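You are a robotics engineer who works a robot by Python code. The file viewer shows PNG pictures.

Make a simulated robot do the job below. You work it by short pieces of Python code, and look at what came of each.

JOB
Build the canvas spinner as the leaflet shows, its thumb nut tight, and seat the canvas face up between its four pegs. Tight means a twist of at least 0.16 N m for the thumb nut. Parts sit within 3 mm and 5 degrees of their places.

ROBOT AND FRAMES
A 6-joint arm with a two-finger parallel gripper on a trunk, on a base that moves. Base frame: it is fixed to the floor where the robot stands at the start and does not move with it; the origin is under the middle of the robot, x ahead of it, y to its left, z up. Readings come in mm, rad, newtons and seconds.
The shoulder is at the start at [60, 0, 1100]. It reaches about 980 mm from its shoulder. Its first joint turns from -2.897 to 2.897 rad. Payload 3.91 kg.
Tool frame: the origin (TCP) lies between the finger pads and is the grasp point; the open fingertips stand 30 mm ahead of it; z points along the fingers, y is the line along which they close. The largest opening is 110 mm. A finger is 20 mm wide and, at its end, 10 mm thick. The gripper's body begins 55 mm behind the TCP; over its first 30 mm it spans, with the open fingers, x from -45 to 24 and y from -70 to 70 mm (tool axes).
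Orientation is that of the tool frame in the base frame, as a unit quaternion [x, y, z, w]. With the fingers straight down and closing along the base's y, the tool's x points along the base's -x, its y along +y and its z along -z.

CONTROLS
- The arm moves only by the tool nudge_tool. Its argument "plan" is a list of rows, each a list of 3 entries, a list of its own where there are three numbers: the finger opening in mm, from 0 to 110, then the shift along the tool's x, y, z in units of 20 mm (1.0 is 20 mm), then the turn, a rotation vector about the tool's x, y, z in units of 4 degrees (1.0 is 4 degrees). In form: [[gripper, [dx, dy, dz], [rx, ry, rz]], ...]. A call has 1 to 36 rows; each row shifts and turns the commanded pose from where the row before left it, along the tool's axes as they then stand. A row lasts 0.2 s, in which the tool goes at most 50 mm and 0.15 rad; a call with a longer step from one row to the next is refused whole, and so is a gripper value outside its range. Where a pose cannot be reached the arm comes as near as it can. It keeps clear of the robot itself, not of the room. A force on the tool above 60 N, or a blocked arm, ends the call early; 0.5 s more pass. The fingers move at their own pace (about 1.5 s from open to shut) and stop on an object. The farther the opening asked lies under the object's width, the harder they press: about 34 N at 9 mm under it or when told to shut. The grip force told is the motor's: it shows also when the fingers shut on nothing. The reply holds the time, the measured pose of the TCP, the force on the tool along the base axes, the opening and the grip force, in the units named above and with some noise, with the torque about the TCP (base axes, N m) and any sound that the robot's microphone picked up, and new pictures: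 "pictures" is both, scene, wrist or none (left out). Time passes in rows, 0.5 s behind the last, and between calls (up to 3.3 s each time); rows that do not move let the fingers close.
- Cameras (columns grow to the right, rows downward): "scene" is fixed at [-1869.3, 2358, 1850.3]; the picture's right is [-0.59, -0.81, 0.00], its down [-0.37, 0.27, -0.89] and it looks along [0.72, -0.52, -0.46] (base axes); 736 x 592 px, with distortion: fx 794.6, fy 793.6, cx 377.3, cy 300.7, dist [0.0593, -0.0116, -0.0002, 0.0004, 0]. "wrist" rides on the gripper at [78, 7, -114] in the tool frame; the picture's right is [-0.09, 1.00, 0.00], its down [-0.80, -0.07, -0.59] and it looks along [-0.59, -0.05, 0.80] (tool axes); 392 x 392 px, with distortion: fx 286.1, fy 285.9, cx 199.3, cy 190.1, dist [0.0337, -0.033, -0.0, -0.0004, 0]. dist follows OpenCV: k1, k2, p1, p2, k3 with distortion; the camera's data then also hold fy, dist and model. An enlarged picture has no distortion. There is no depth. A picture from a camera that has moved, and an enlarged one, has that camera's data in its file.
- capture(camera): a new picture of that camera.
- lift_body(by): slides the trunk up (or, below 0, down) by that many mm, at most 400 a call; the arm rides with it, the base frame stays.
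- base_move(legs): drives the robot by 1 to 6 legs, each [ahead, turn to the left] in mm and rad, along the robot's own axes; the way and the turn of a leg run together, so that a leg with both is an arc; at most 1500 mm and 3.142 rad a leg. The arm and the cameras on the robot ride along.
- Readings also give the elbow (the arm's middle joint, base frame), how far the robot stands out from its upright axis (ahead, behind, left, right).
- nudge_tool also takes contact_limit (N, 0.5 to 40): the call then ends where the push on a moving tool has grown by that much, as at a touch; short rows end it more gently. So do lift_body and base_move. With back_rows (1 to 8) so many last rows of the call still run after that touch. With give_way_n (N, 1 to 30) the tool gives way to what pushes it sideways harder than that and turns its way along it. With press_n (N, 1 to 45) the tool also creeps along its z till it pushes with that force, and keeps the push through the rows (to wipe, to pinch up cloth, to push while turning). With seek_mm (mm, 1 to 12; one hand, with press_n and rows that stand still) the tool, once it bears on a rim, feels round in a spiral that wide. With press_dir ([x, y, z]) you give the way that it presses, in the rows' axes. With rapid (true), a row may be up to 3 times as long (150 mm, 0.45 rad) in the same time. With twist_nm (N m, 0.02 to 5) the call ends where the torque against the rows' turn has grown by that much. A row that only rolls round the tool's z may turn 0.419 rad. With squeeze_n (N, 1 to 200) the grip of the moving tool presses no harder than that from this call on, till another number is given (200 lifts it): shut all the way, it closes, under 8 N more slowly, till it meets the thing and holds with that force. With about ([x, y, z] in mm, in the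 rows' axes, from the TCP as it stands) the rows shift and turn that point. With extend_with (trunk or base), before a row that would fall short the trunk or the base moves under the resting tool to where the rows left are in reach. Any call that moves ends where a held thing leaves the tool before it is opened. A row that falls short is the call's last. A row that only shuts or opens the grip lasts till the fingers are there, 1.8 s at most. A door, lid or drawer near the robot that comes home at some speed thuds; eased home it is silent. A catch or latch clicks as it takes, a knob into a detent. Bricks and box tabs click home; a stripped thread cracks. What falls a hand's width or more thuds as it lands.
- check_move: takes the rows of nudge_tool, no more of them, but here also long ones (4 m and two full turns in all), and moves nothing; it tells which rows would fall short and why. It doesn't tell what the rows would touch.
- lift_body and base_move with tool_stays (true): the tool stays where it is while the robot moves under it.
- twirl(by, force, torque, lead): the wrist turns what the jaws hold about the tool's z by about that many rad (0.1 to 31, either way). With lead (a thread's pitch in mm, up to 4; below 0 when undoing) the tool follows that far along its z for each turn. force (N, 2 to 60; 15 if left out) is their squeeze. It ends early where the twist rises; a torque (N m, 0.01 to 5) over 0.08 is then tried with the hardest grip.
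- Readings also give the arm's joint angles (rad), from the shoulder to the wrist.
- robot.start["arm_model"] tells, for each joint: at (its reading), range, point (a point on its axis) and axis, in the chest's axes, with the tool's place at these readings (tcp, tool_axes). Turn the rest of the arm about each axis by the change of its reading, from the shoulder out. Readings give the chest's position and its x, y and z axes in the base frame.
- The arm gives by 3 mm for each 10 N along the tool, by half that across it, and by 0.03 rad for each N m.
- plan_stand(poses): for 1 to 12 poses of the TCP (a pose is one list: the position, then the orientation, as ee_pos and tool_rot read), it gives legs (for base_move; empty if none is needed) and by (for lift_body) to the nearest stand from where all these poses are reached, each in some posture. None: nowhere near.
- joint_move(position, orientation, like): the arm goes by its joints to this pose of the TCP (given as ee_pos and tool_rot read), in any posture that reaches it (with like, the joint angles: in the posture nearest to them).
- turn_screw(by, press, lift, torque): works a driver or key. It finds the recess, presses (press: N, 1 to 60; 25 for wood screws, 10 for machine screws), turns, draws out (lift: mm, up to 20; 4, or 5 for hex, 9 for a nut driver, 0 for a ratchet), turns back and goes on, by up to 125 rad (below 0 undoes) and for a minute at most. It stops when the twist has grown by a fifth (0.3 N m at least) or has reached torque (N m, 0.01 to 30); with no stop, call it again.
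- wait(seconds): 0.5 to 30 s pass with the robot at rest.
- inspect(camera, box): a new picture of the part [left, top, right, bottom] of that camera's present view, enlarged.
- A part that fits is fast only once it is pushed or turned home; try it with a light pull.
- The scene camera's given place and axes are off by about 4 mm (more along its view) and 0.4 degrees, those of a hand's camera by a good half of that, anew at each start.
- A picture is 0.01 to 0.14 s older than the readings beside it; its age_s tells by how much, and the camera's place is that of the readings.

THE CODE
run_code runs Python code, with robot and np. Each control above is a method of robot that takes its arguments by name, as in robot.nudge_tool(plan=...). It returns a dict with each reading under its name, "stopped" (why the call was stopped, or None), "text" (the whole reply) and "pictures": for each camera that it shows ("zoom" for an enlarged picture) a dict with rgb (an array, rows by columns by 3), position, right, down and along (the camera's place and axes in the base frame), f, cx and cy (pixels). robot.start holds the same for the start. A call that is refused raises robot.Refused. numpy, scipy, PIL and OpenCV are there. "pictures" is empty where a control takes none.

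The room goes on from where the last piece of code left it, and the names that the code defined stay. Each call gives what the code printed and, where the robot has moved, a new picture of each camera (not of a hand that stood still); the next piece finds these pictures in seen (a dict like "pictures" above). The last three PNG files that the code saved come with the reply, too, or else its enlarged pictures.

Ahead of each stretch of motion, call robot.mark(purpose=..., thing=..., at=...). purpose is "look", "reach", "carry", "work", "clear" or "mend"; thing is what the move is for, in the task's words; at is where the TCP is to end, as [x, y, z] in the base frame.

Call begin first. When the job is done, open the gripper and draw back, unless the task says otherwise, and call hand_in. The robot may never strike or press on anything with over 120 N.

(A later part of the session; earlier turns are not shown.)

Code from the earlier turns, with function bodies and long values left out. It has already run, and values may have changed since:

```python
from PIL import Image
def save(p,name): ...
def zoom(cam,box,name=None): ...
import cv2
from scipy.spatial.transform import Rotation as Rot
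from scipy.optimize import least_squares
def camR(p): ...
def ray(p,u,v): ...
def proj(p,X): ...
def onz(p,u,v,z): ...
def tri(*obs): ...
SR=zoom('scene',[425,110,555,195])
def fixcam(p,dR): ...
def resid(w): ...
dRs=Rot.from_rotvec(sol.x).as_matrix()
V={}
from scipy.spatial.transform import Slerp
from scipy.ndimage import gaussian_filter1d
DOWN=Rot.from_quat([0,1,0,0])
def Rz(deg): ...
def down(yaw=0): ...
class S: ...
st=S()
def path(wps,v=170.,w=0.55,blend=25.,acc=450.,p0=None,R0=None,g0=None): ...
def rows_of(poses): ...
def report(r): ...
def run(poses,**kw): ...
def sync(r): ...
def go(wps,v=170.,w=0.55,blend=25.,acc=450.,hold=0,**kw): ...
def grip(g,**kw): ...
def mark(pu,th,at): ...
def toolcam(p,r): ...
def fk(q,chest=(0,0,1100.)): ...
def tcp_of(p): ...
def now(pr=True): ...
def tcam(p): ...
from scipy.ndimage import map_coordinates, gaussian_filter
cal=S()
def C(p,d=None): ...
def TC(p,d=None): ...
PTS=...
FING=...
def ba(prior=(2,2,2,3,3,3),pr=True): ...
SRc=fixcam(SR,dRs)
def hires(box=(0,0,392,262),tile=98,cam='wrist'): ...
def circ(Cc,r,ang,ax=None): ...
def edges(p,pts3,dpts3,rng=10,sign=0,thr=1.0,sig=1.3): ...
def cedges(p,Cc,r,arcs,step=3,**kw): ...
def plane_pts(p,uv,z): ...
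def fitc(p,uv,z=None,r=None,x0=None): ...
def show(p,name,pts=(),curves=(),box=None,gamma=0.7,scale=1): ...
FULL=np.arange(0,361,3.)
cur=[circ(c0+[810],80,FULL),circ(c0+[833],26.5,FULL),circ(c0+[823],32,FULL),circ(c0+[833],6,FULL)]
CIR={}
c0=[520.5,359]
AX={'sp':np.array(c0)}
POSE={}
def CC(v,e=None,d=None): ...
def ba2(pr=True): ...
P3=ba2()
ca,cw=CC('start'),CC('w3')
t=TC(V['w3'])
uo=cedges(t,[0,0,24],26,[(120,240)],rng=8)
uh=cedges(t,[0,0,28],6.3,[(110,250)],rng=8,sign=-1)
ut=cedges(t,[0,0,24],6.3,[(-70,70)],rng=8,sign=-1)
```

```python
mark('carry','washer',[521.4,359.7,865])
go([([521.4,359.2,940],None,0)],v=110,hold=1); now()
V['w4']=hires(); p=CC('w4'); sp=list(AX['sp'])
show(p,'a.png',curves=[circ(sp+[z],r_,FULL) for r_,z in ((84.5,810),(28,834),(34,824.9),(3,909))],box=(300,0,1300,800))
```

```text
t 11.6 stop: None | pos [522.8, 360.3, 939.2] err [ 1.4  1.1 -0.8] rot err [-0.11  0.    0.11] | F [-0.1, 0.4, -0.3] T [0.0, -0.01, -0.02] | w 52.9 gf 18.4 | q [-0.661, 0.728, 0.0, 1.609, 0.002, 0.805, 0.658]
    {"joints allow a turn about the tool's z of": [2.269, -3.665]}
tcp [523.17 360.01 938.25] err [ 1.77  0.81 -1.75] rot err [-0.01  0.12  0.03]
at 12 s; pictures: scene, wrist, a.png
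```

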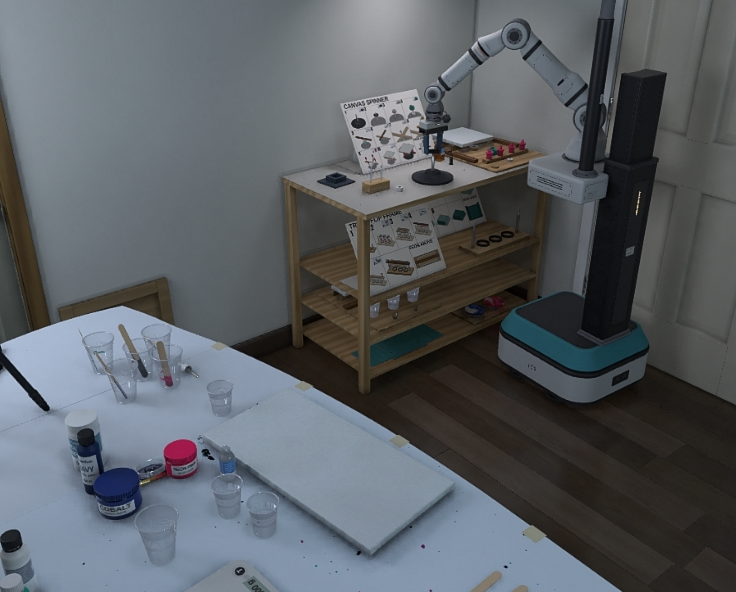

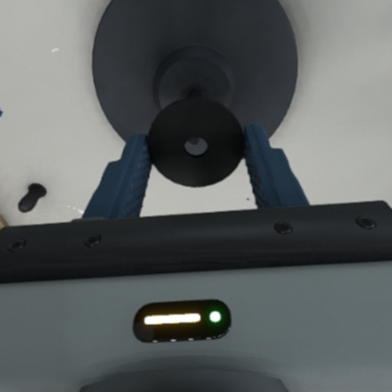

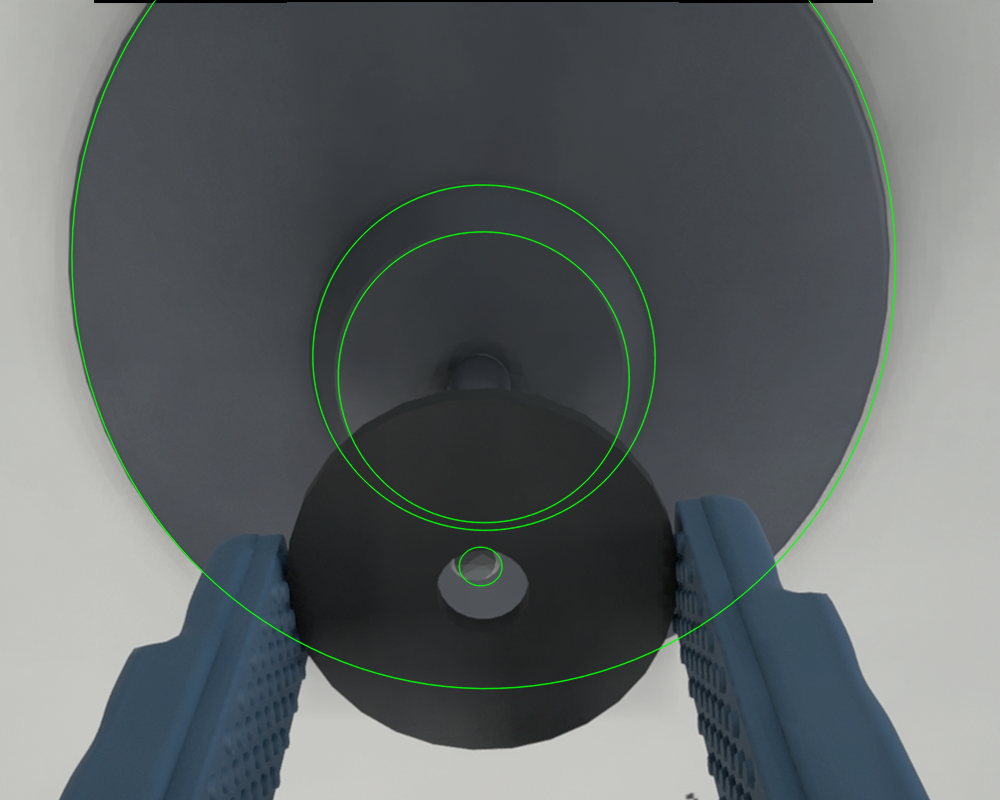

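```python
def locate(v,arcs=((-105,-45),(45,105)),pr=True,name=None,extra=True):
    """true TCP from the spinner base's circles"""
    POSE.pop(v,None); p=CC(v); sp=list(AX['sp']); rd,zd=CIR['disc'][1:3]
    uv=cedges(p,sp+[zd],rd,arcs,step=1.5,rng=12,sign=1,thr=2)
    obs=[(uv,rd,zd)]
    def res(e):
        q=CC(v,e); return np.r_[np.concatenate([(np.linalg.norm(plane_pts(q,u,z)[:,:2]-sp,axis=1)-r_)/.4 for u,r_,z in obs]),e/[.8,.8,.6,1,1,1]]
    s=least_squares(res,np.zeros(6),loss='soft_l1'); POSE[v]=s.x
    P,R=tcp_of(V[v]); P=P+s.x[:3]
    if pr: print('vision tcp',P,'corr',s.x,'n',len(uv),'med',np.median(abs(s.fun))*.4,'| minus cmd',P-V[v]['cmd'][0])
    return P,uv
P,uv=locate('w4'); p=CC('w4')
print('tip',onz(p,477,564,909), 'fk',fk(st.last['joint angles'])[0])
show(p,'a.png',pts=[uv],curves=[circ(sp+[z],r_,FULL) for r_,z in ((28,834),(34,824.9),(3,909),(6,834))],box=(300,0,1300,800))
```

```text
vision tcp [523.5  360.87 939.19] corr [ 0.33  0.85  0.94  0.29 -0.2   0.07] n 72 med 0.05903740748309616 | minus cmd [ 2.1   1.67 -0.81]
tip [517.09 317.97 909.  ] fk [523.2  360.62 939.32]
at 12 s; pictures: a.png
```

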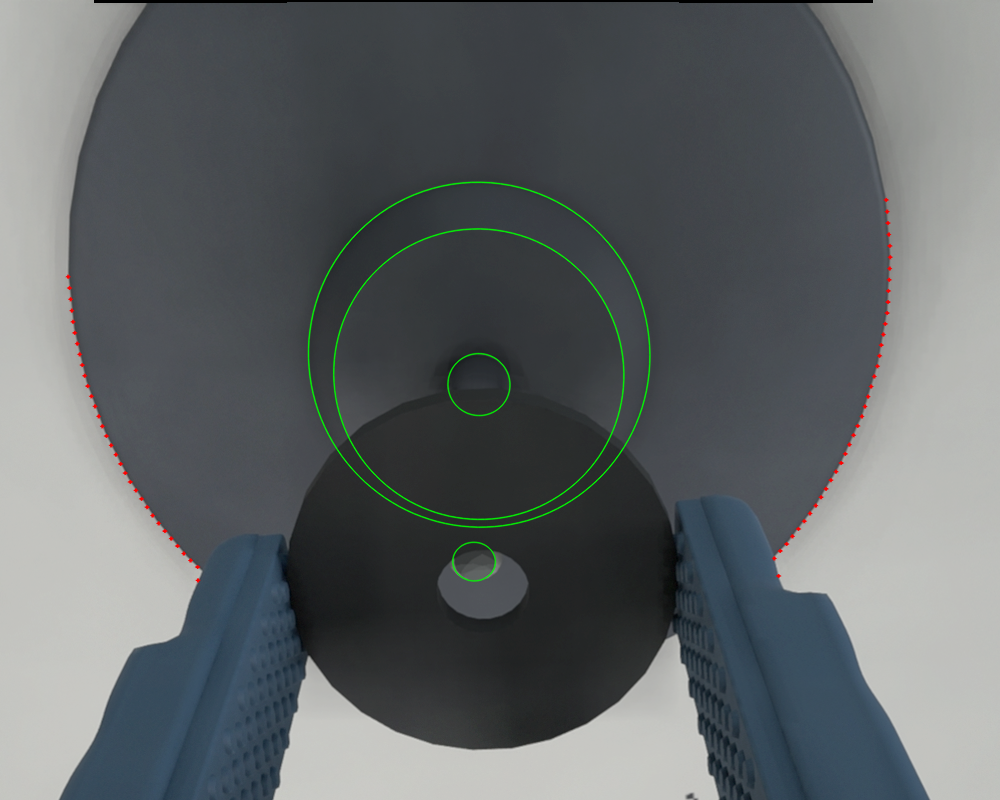

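```python
_rep=report
def report(r):
    P,R=fk(r['joint angles'],(0,0,np.round(r['chest position'][2]/1.0)) if False else (0,0,st.chest))
    a=np.degrees((R*st.R.inv()).as_rotvec())
    print('t',r['t'],'stop:',r['stopped'],'| ee',r['ee_pos'],'fk',P,'fk-cmd',P-st.p,'rot',a,'| F',r['contact_force'],'T',r['wrist_torque'],'| w',r['width'],'gf',r['grasp_force'],'| chest',r['chest position'][2],r['trunk travel left (down, up)'][1])
    known={'stopped','text','pictures','t','ee_pos','tool_rot','contact_force','wrist_torque','width','grasp_force','joint angles','elbow','trunk travel left (down, up)','robot x, y, heading','stands out','chest position','chest axes',"joints allow a turn about the tool's z of"}
    ex={k:v for k,v in r.items() if k not in known}
    if ex: print('   ',ex)
st.chest=1099.8
mark('carry','washer',[521.4,359.7,865])
r=go([([519.8,358.4,934],None,0),([519.8,358.4,866.5],None,0)],v=40,blend=4,contact_limit=6)
V['w5']=hires(); save(V['w5'],'a.png'); zoom('scene',[408,140,458,188],'b.png')
```

```text
t 14.1 stop: stopped in row 7: the force on the tool changed by as much as was asked; the commanded pose now lies on the row's line, as far along as the tool got | ee [521.3, 359.3, 901.7] fk [520.79 358.89 902.15] fk-cmd [ 0.99  0.49 35.65] rot [ 0.29 -0.18  0.16] | F [1.9, 2.2, -0.4] T [0.06, -0.02, -0.01] | w 52.9 gf 18.9 | chest 1099.7 85.0
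    {'stopped in row 7': "the force on the tool changed by as much as was asked; the commanded pose now lies on the row's line, as far along as the tool got"}
t: 14.1
ee_pos: [521.3, 359.3, 901.7]
tool_rot: [-0.001, 1.0, 0.003, 0.002]
contact_force: [1.9, 2.2, -0.4]
wrist_torque: [0.06, -0.02, -0.01]
width: 52.9
grasp_force: 18.9
joint angles: [-0.661, 0.78, 0.0, 1.632, 0.003, 0.724, 0.656]
elbow: [301.4, 192.3, 1357.2]
joints allow a turn about the tool's z of: [2.269, -3.665]
trunk travel left (down, up): [-525.0, 85.0]
robot x, y, heading: [3.1, -0.9, 0.002]
stands out: [581.0, 260.0, 417.0, 263.0]
chest position: [0.8, 1.0, 1099.7]
chest axes: [[1.0, 0.0, -0.0004], [0.0, 1.0, -0.0003], [0.0004, 0.0003, 1.0]]
stopped in row 7: the force on the tool changed by as much as was asked; the commanded pose now lies on the row's line, as far along as the tool got
at 14 s; pictures: scene, wrist, a.png, b.png
```

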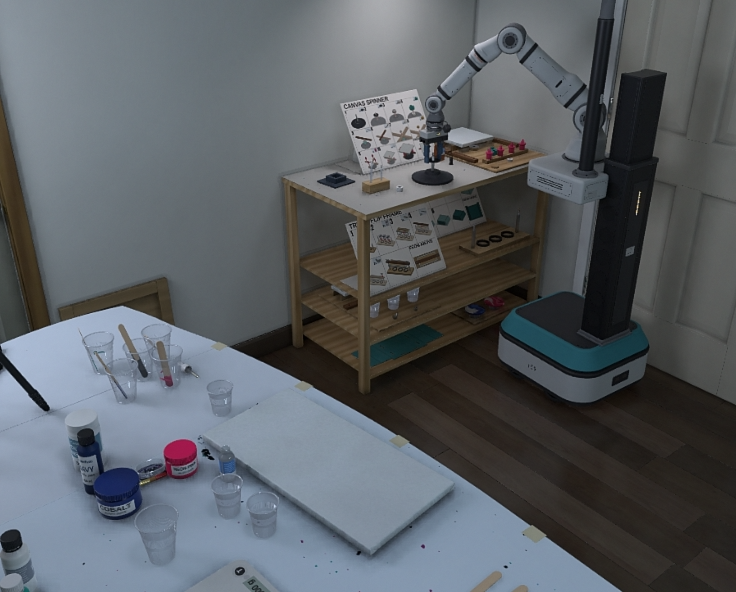

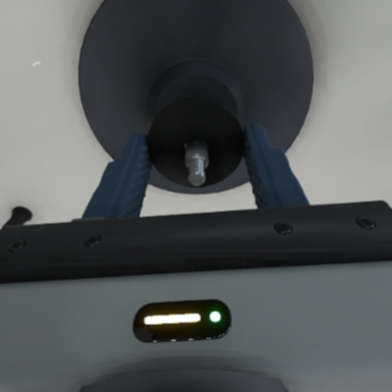

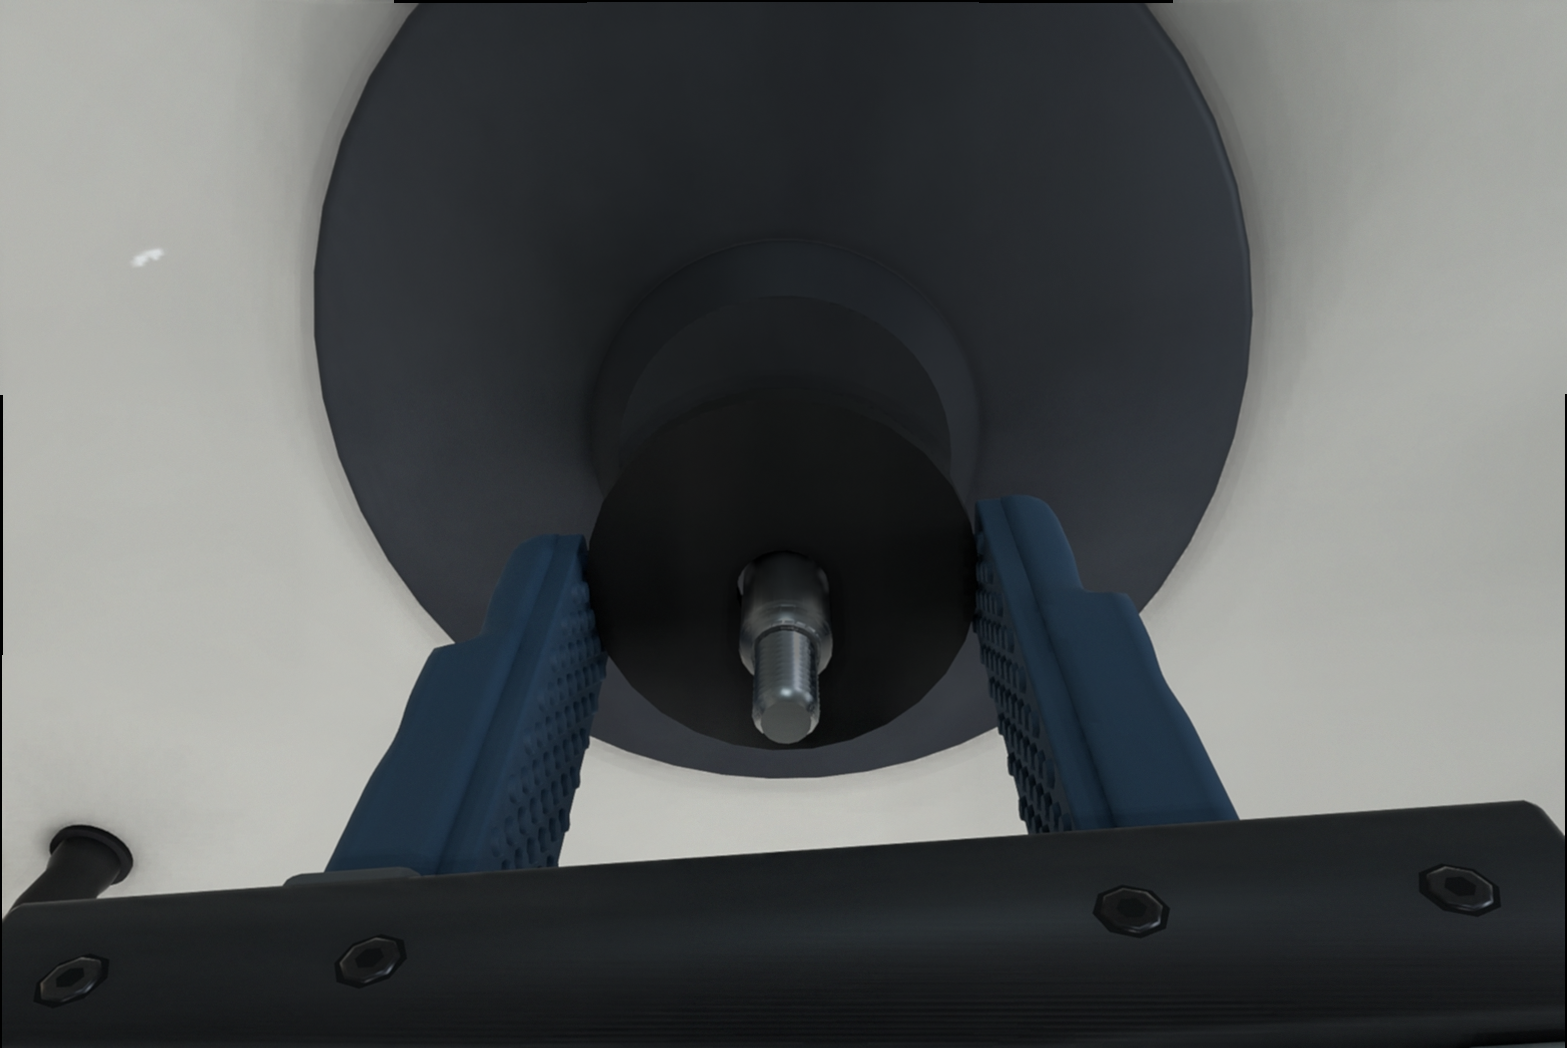

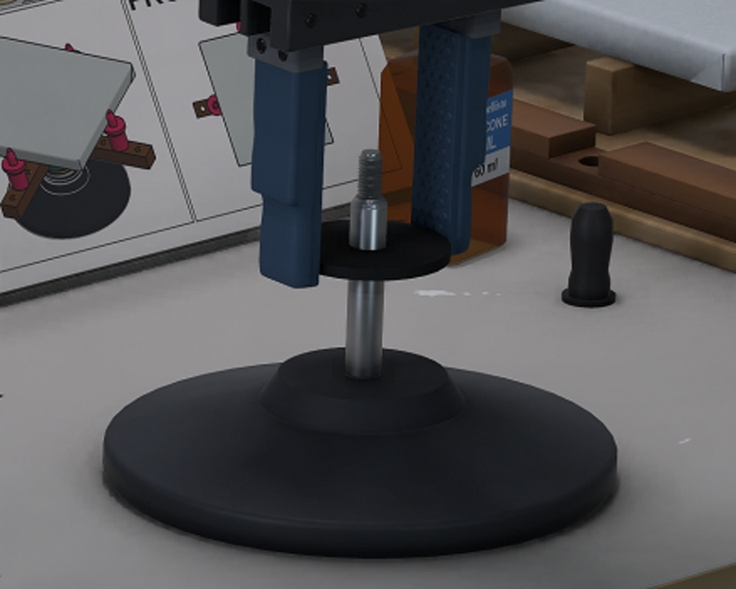

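```python
import re
def run(poses,**kw):
    p0,R0=st.p,st.R
    r=robot.nudge_tool(plan=rows_of(poses),**kw)
    st.p,st.R,st.g=poses[-1]; st.last=r
    if r['stopped']:
        m=re.search(r'row (\d+)',r['stopped']); k=int(m.group(1))-1 if m else len(poses)-1
        P=fk(r['joint angles'],(0,0,st.chest))[0]; pl=[(p0,R0,st.g)]+list(poses); best=None
        for i in range(max(0,k-3),min(k+1,len(poses))):
            a_,b_=pl[i][0],pl[i+1][0]; L=np.dot(b_-a_,b_-a_); s=0 if L<1e-9 else np.clip(np.dot(P-a_,b_-a_)/L,0,1); Q=a_+s*(b_-a_); d=np.linalg.norm(Q-P)
            if best is None or d<=best[0]: best=(d,Q,Slerp([0,1],Rot.concatenate([pl[i][1],pl[i+1][1]]))(s),pl[i+1][2])
        st.p,st.R,st.g=best[1:]
    st.log.append((st.p.copy(),st.R,r['ee_pos'],r['joint angles'])); report(r); return r
st.p=np.array([519.8,358.4,902.1]); st.R=DOWN
P,uv=locate('w5',arcs=((-105,-65),(65,105),(-20,20)))
mark('carry','washer',[521.4,359.7,865])
r=go([([520.5,359.2,897],None,0),([520.5,359.2,866],None,0)],v=40,blend=4,contact_limit=10)
```

```text
vision tcp [521.46 359.27 902.23] corr [-0.01  0.01  1.05  0.02 -0.09  0.  ] n 81 med 0.04409105836057847 | minus cmd [ 0.16 -0.03  0.53]
t 16.1 stop: None | ee [521.3, 359.7, 865.8] fk [521.5  358.93 866.01] fk-cmd [ 1.   -0.27  0.01] rot [ 0.02 -0.03  0.01] | F [1.7, 3.0, 2.2] T [0.08, -0.1, -0.01] | w 52.9 gf 18.9 | chest 1099.8 85.0
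at 16 s; pictures: scene, wrist
```

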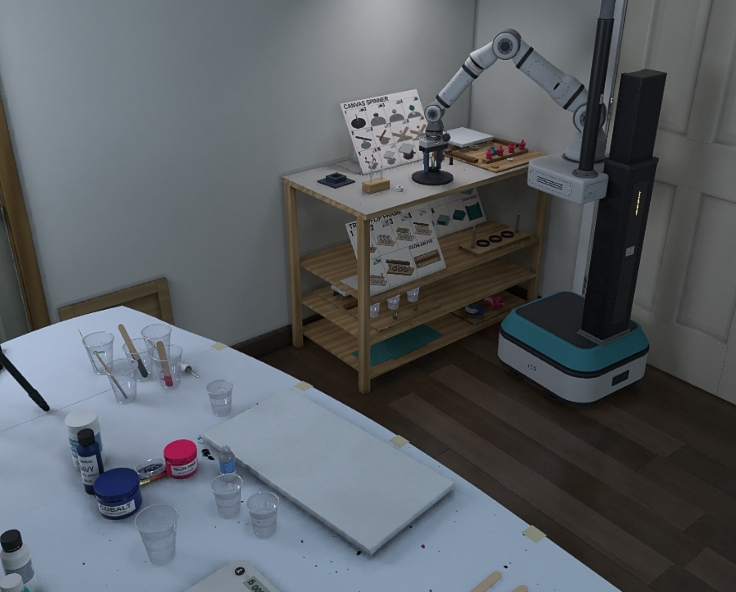

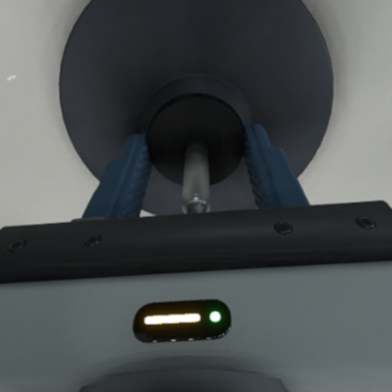

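```python
print(onz(CC('s1'),601,833,822),onz(CC('s1'),601,838,828))
mark('clear','washer',[520.5,359.2,960])
grip(64)
ps=path([([520.5,359.2,965],None,64),([560,250,1030],None,64),([672,-8,1030],None,64)],blend=45)
print(robot.check_move(plan=rows_of(ps))['text'])
k=next(i for i,p_ in enumerate(ps) if p_[0][2]>960)
mark('reach','bearing',[680,-10,850]); run(ps)
V['b1']=hires(); save(V['b1'],'a.png'); zoom('scene',[408,148,458,188],'b.png')
```

```text
[679.77 -24.17 822.  ] [677.5  -22.93 828.  ]
t 17.0 stop: None | ee [521.4, 359.7, 865.8] fk [521.44 358.88 865.63] fk-cmd [ 0.94 -0.32 -0.37] rot [-0.12  0.15  0.01] | F [-0.5, 0.2, 0.4] T [0.0, 0.01, -0.01] | w 63.6 gf 0.1 | chest 1099.7 85.0
    {'mean force': [0.04, 0.51, 0.18]}
every row is in reach
t 20.8 stop: None | ee [670.4, -6.6, 1031.2] fk [ 670.87   -7.67 1032.72] fk-cmd [-1.13  0.33  2.72] rot [-0.1   0.14  0.06] | F [-0.9, 1.1, -0.4] T [0.04, 0.01, -0.03] | w 63.6 gf 0.1 | chest 1099.7 85.0
at 21 s; pictures: scene, wrist, a.png, b.png
```

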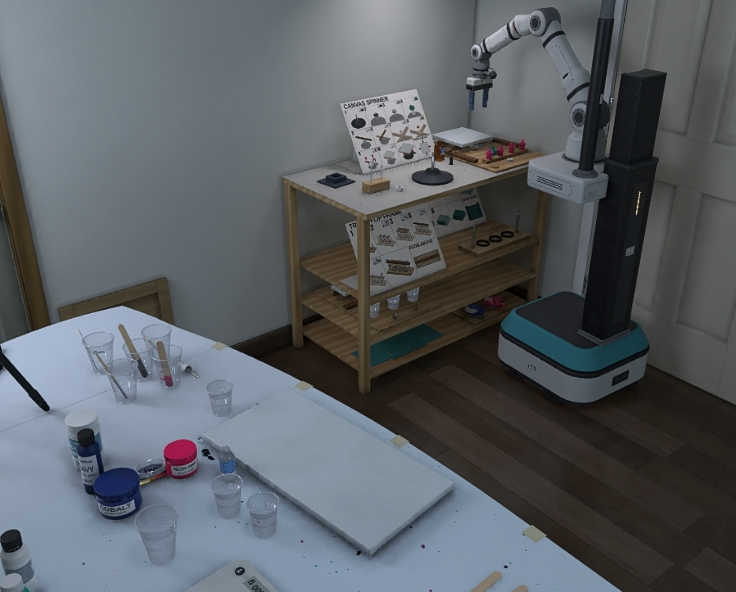

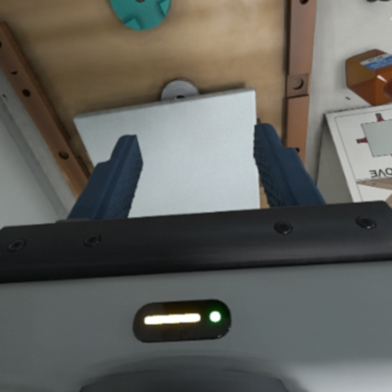

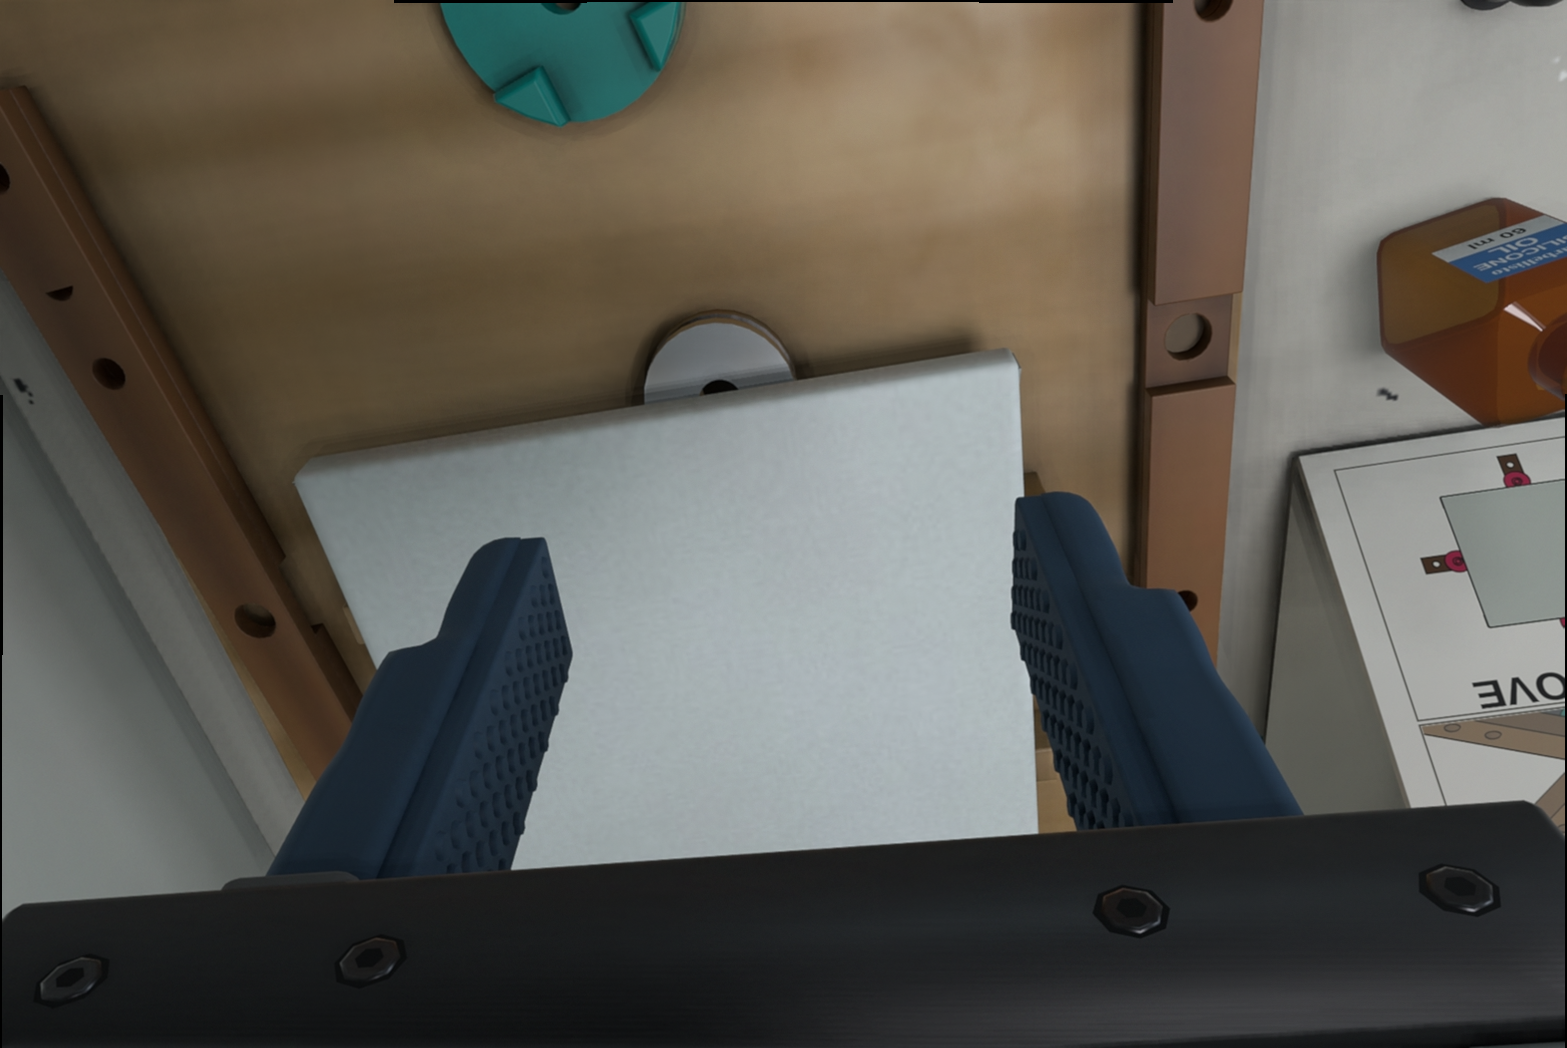

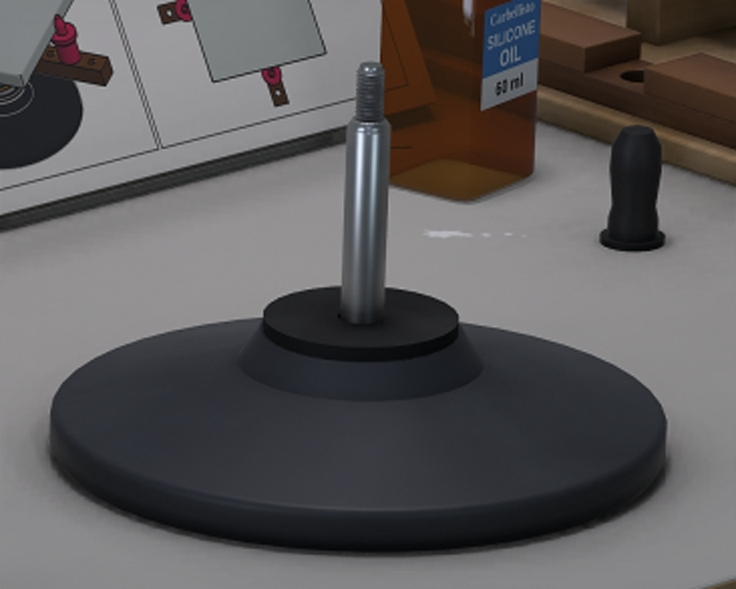

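```python
def fkcam(v):
    """pose correction that blends the joint reading with the camera's own reading"""
    r=V[v].get('r')
    if r is None: return
    P,R=tcp_of(V[v]); Pf,Rf=fk(r['joint angles'],(0,0,V[v].get('chest',st.chest)))
    POSE[v]=np.r_[(0.45*Pf+0.25*np.array(r['ee_pos'])+0.3*P)-P,0,0,0]
fkcam('b1'); pb=CC('b1'); SRc=fixcam(SR,dRs)
def ortho(p,z,xr=(390,960),yr=(-300,220),s=2):
    xs=np.arange(xr[1],xr[0],-1/s); ys=np.arange(yr[1],yr[0],-1/s); X,Y=np.meshgrid(xs,ys,indexing='ij')
    uv=proj(p,np.c_[X.ravel(),Y.ravel(),np.full(X.size,z)]).astype(np.float32).reshape(X.shape+(2,))
    return cv2.remap(p['rgb'],uv[...,0],uv[...,1],cv2.INTER_LINEAR)
Image.fromarray(np.hstack([ortho(CC('s1'),812,s=1.5),ortho(pb,812,s=1.5)])).save('a.png')
print('canvas corners',tri((pb,1017,368),(SRc,212,247)),tri((pb,297,482),(SRc,388,202)))
print('bearing',tri((pb,720,398),(SRc,278,258)))
print('armA centre',onz(pb,1188,335,815),'armB centre',onz(pb,255,620,824))
Zc=fixcam(zoom('scene',[432,122,502,172],'b.png'),dRs)
zoom('scene',[480,130,545,178],'c.png')
```

```text
canvas corners (array([693.65,  49.84, 850.44]), [0.22, 0.22]) (array([ 706.94, -146.84,  850.4 ]), [0.86, 0.86])
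bearing (array([703.35, -29.66, 825.59]), [0.62, 0.62])
armA centre [700.11 103.7  815.  ] armB centre [ 762.01 -188.76  824.  ]
at 21 s; pictures: a.png, b.png, c.png
```

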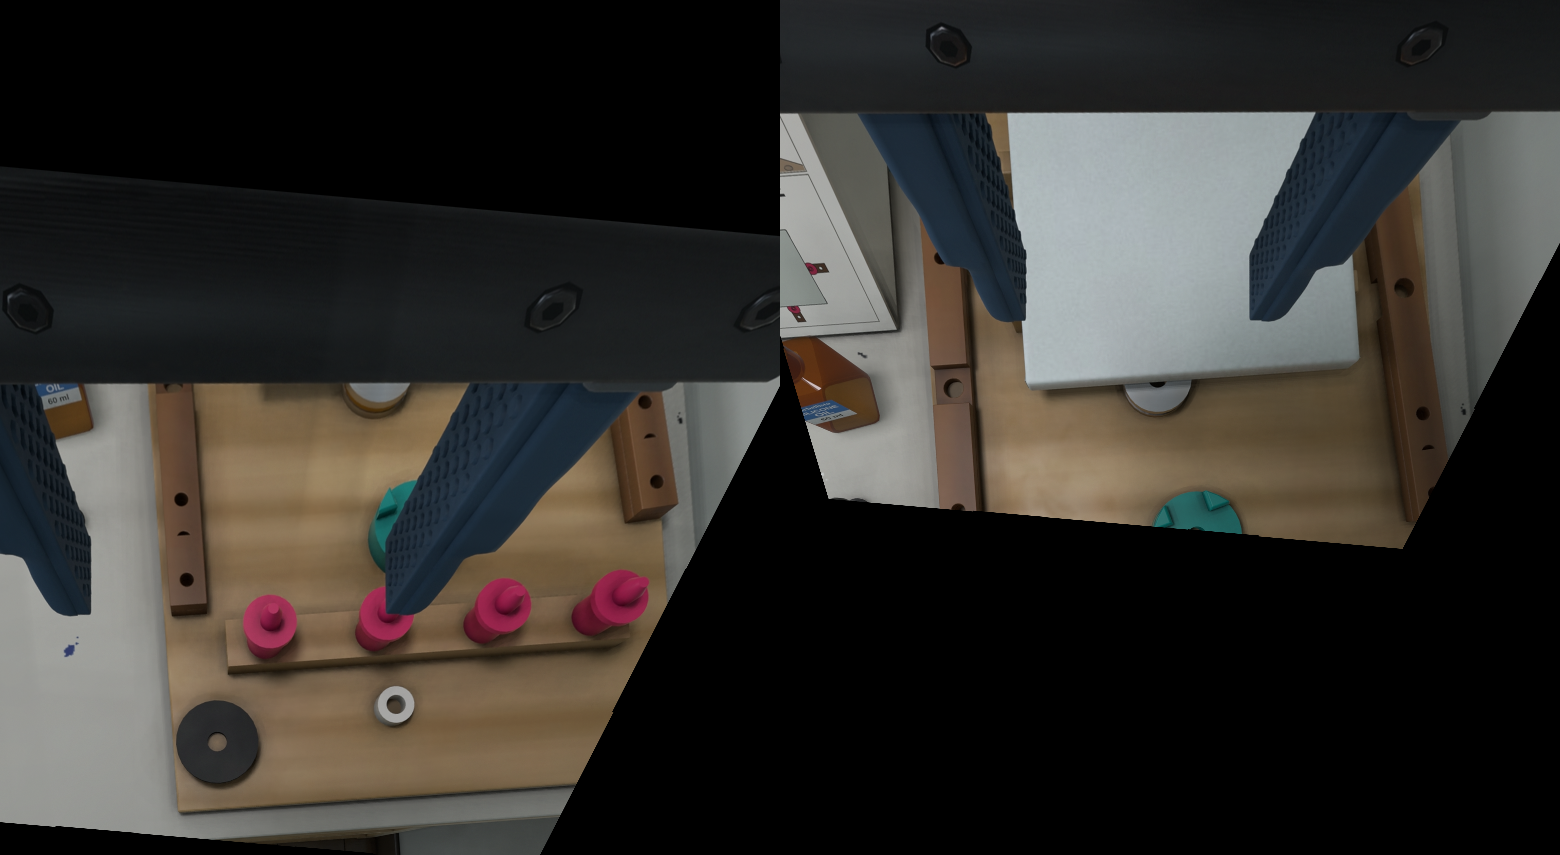

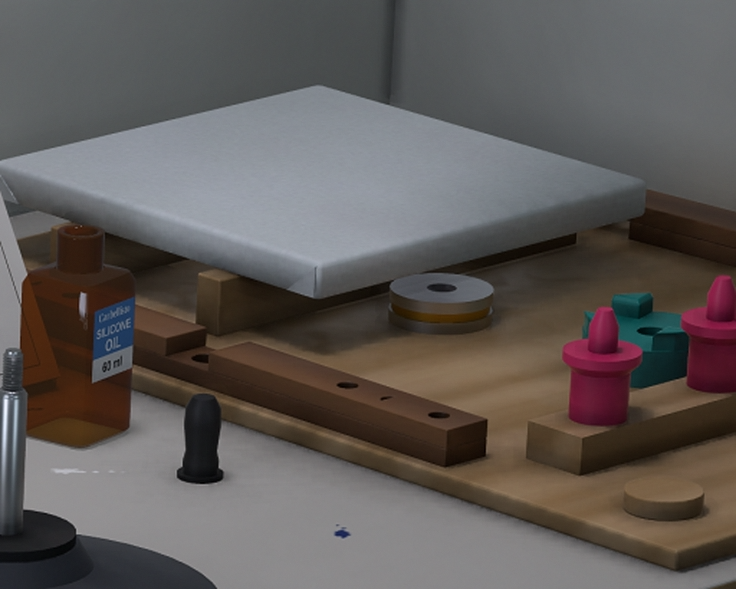

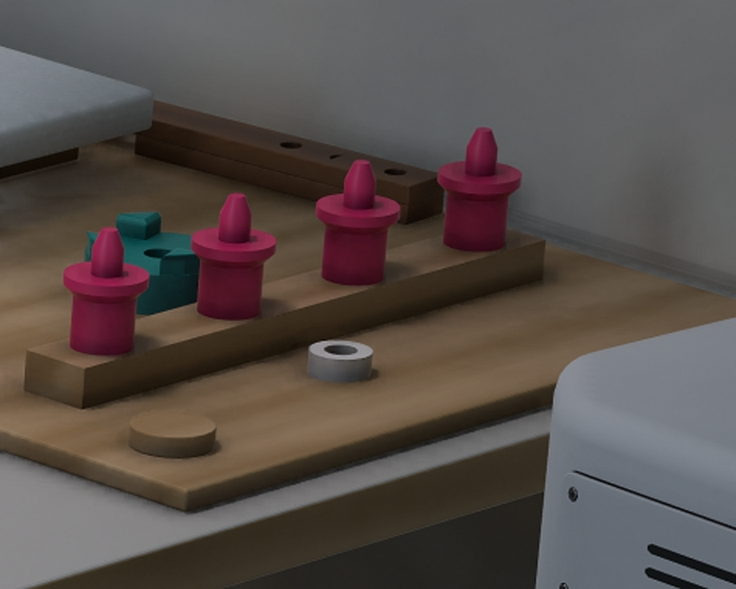

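```python
ps1=CC('s1')
print('peg tips',tri((ps1,713,533),(SRc,365,272)),tri((ps1,272,595),(SRc,491,236)),tri((ps1,65,628),(SRc,553,220)))
def lean(t,yaw=0): return Rz(yaw)*Rot.from_euler('y',-t,degrees=True)*DOWN
Rb=lean(27,3.9); print(Rb.apply([0,0,1]))
ps=path([([658,-33,872],Rb,62)]); print(robot.check_move(plan=rows_of(ps))['text'])
mark('reach','bearing',[682,-31,839]); run(ps+[ps[-1]])
V['b2']=hires(); fkcam('b2'); show(V['b2'],'a.png',gamma=.8); zoom('scene',[445,122,505,170],'b.png')
```

```text
peg tips (array([528.29,  44.72, 869.49]), [0.03, 0.03]) (array([536.03, -92.93, 871.75]), [0.02, 0.02]) (array([ 541.5 , -163.2 ,  870.97]), [1.04, 1.04])
[ 0.45  0.03 -0.89]
every row is in reach
t 22.8 stop: None | ee [658.3, -31.9, 877.8] fk [656.59 -32.05 877.24] fk-cmd [-1.41  0.95  5.24] rot [ 0.02  0.92 -0.23] | F [0.9, -0.6, 0.2] T [0.0, 0.02, 0.01] | w 61.9 gf 0.0 | chest 1099.8 85.0
    {'out of reach, approached as far as the arm can': "row 7 (row 7: the arm can't take that pose from this posture; short by 5.0 mm and 0.017 rad)"}
at 23 s; pictures: scene, wrist, a.png, b.png
```

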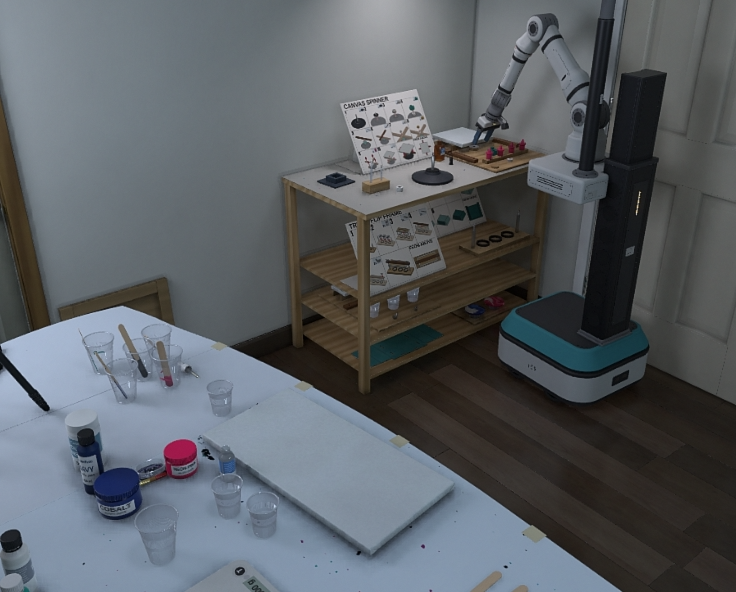

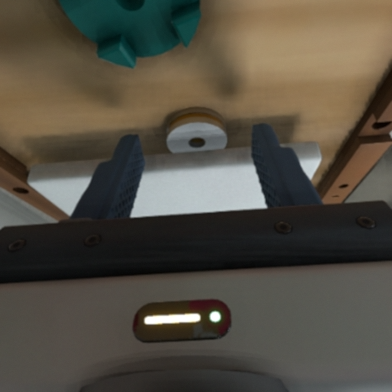

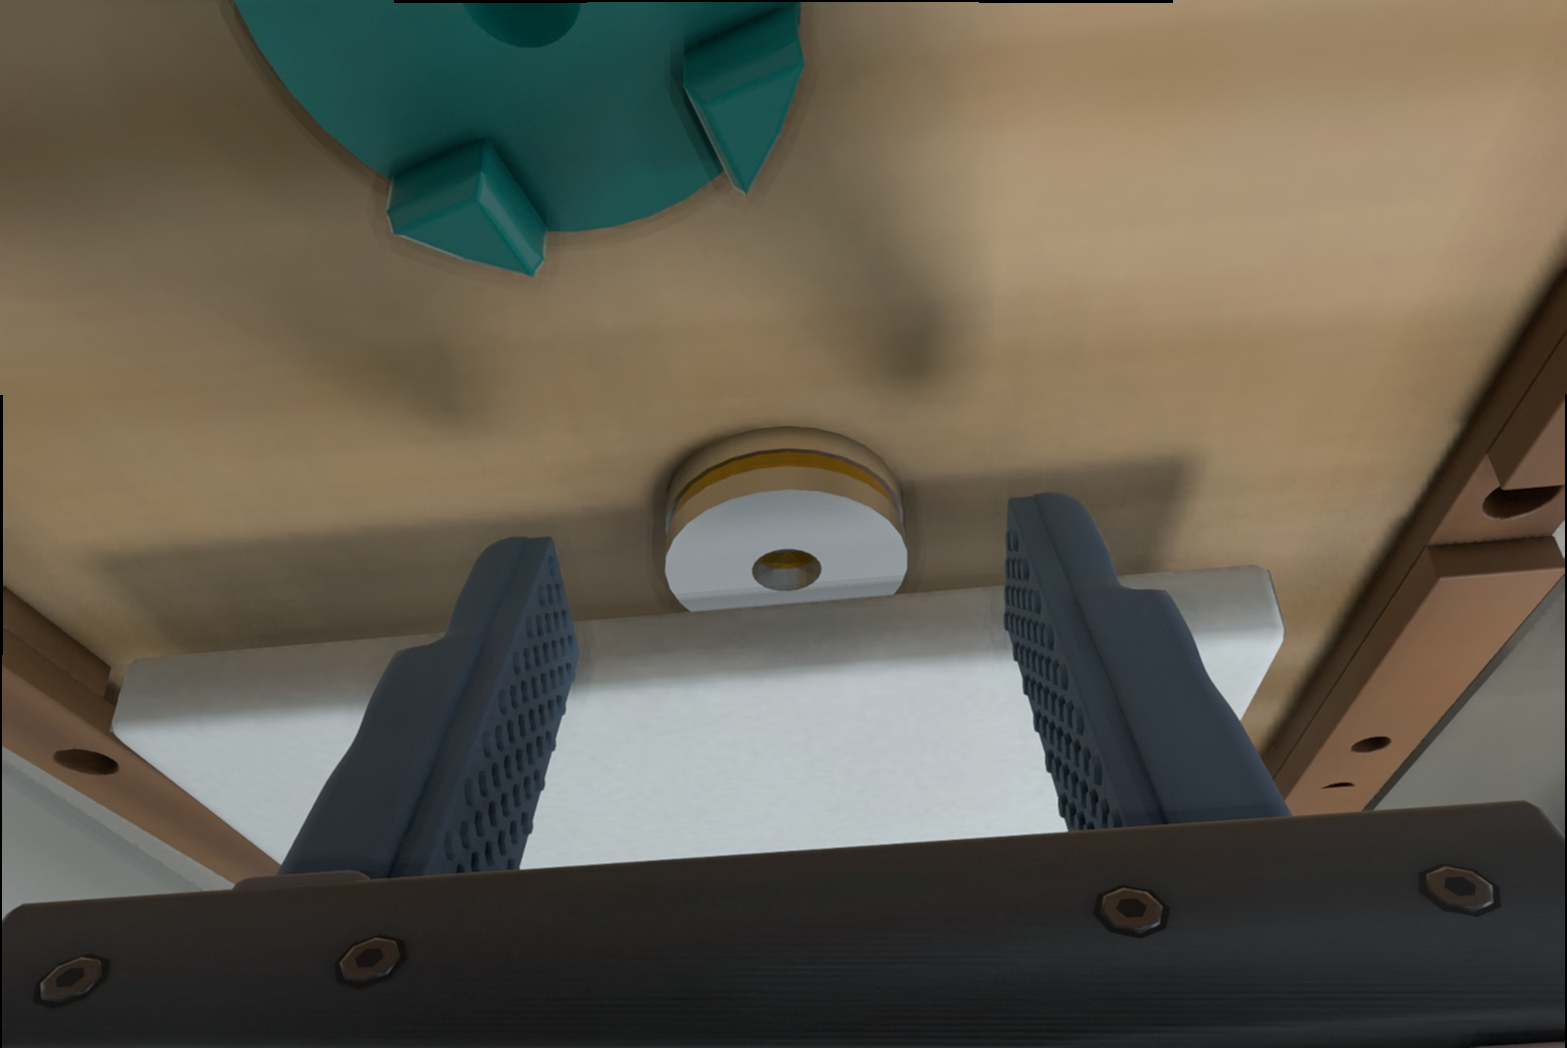

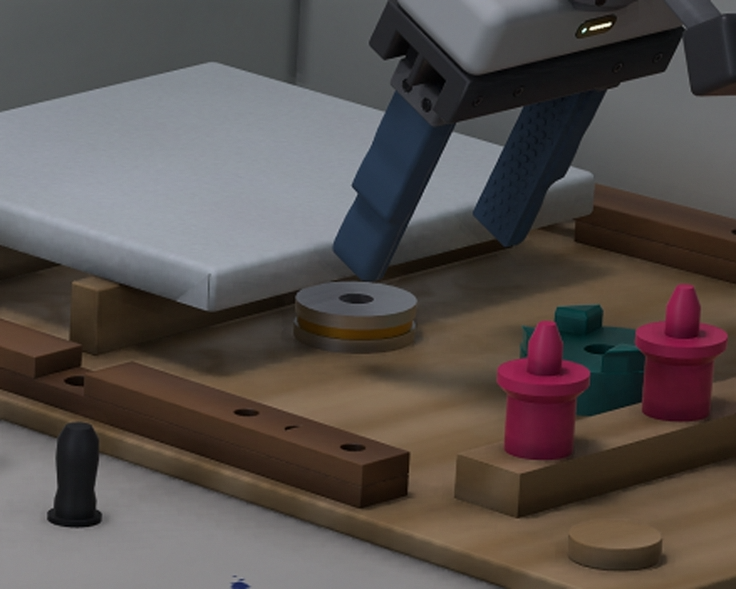

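```python
print(st.last['text'])
def ik(P,R,q0,chest):
    idx=[0,1,3,4,5,6]
    def f(x):
        q=np.zeros(7);q[idx]=x; p,Rr=fk(q,(0,0,chest)); return np.r_[p-P,(Rr*R.inv()).as_rotvec()*300]
    s=least_squares(f,np.array(q0)[idx]); q=np.zeros(7);q[idx]=s.x; return q,round(float(np.abs(s.fun).max()),2)
for ch in (1100,1000,950,900,850):
    print(ch,[ik(np.array(P_),Rb,[0.1,.6,0,1.9,0,.3,0],ch) for P_ in ([682,-31,839],[650,-33,839])])
p2=CC('b2')
PTS['bear']=[('b2',786,569)]
u1=cedges(pb,[705,-30,819],22,[(110,250)],rng=10,sign=-1); u2=cedges(p2,[705,-30,819],22,[(60,300)],rng=14,sign=-1,thr=3)
for z in (818,820,822,824): print(z,fitc(pb,u1,z=z),fitc(p2,u2,z=z),onz(p2,786,569,z))
print('armB hole',tri((pb,255,620),(p2,86,762)))
print('canvas top corners',tri((pb,1019,369),(p2,1283,632)),tri((pb,296,481),(p2,112,730)))
print('canvas low corners',tri((pb,1005,349),(p2,1262,566)),tri((pb,314,458),(p2,135,660)))
print('lug tips',tri((pb,563,125),(p2,535,275)),tri((pb,660,70),(p2,746,192)),tri((pb,539,69),(p2,481,200)))
show(p2,'a.png',pts=[u2],box=(620,400,960,700),scale=3); show(pb,'b.png',pts=[u1],box=(600,280,840,440),scale=4)
```

```text
t: 22.8
ee_pos: [658.3, -31.9, 877.8]
tool_rot: [-0.031, 0.974, 0.009, 0.225]
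contact_force: [0.9, -0.6, 0.2]
wrist_torque: [0.0, 0.02, 0.01]
width: 61.9
grasp_force: 0.0
joint angles: [0.075, 0.744, 0.0, 1.901, 0.942, 0.077, -1.065]
elbow: [358.2, -19.4, 1367.0]
out of reach, approached as far as the arm can: row 7 (row 7: the arm can't take that pose from this posture; short by 5.0 mm and 0.017 rad)
joints allow a turn about the tool's z of: [4.363, -2.094]
trunk travel left (down, up): [-525.0, 85.0]
robot x, y, heading: [3.1, -0.9, 0.002]
stands out: [681.0, 260.0, 263.0, 263.0]
chest position: [0.6, 0.7, 1099.8]
chest axes: [[1.0, 0.0, -0.0002], [0.0, 1.0, 0.0001], [0.0002, -0.0001, 1.0]]
1100 [(array([ 0.07,  0.86,  0.  ,  1.81,  1.43,  0.06, -1.55]), 0.0), (array([ 0.08,  0.82,  0.  ,  1.92, -0.84, -0.09,  0.71]), 0.0)]
1000 [(array([ 0.07,  0.66,  0.  ,  1.83,  0.33,  0.2 , -0.44]), 0.0), (array([ 0.08,  0.61,  0.  ,  1.94,  0.48,  0.15, -0.6 ]), 0.0)]
950 [(array([ 0.07,  0.58,  0.  ,  1.81,  0.22,  0.29, -0.33]), 0.0), (array([ 0.08,  0.52,  0.  ,  1.92,  0.28,  0.25, -0.4 ]), 0.0)]
900 [(array([ 0.07,  0.5 ,  0.  ,  1.78,  0.16,  0.4 , -0.27]), 0.0), (array([ 0.08,  0.44,  0.  ,  1.89,  0.19,  0.36, -0.31]), 0.0)]
850 [(array([ 0.07,  0.43,  0.  ,  1.73,  0.13,  0.51, -0.23]), 0.0), (array([ 0.08,  0.37,  0.  ,  1.84,  0.15,  0.47, -0.26]), 0.0)]
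818 (array([706.35, -30.87,  22.18]), 0.037, 47) (array([706.14, -30.36,  22.57]), 0.333, 81) [711.39 -30.38 818.  ]
820 (array([705.67, -30.68,  22.05]), 0.037, 47) (array([703.55, -30.38,  22.22]), 0.329, 81) [708.72 -30.4  820.  ]
822 (array([704.99, -30.49,  21.91]), 0.037, 47) (array([700.96, -30.4 ,  21.88]), 0.325, 81) [706.04 -30.42 822.  ]
824 (array([704.32, -30.3 ,  21.78]), 0.036, 47) (array([698.37, -30.42,  21.53]), 0.321, 81) [703.37 -30.44 824.  ]
armB hole (array([ 761.46, -187.73,  825.25]), [0.3, 0.3])
canvas top corners (array([695.02,  50.53, 847.07]), [0.27, 0.27]) (array([ 707.83, -147.2 ,  848.67]), [0.01, 0.01])
canvas low corners (array([693.15,  48.86, 835.16]), [0.02, 0.02]) (array([ 706.73, -146.02,  835.26]), [0.3, 0.3])
lug tips (array([630.55, -58.85, 834.22]), [0.12, 0.12]) (array([621.3 , -33.58, 833.51]), [0.04, 0.04]) (array([618.32, -61.66, 837.16]), [0.29, 0.29])
at 23 s; pictures: a.png, b.png
```

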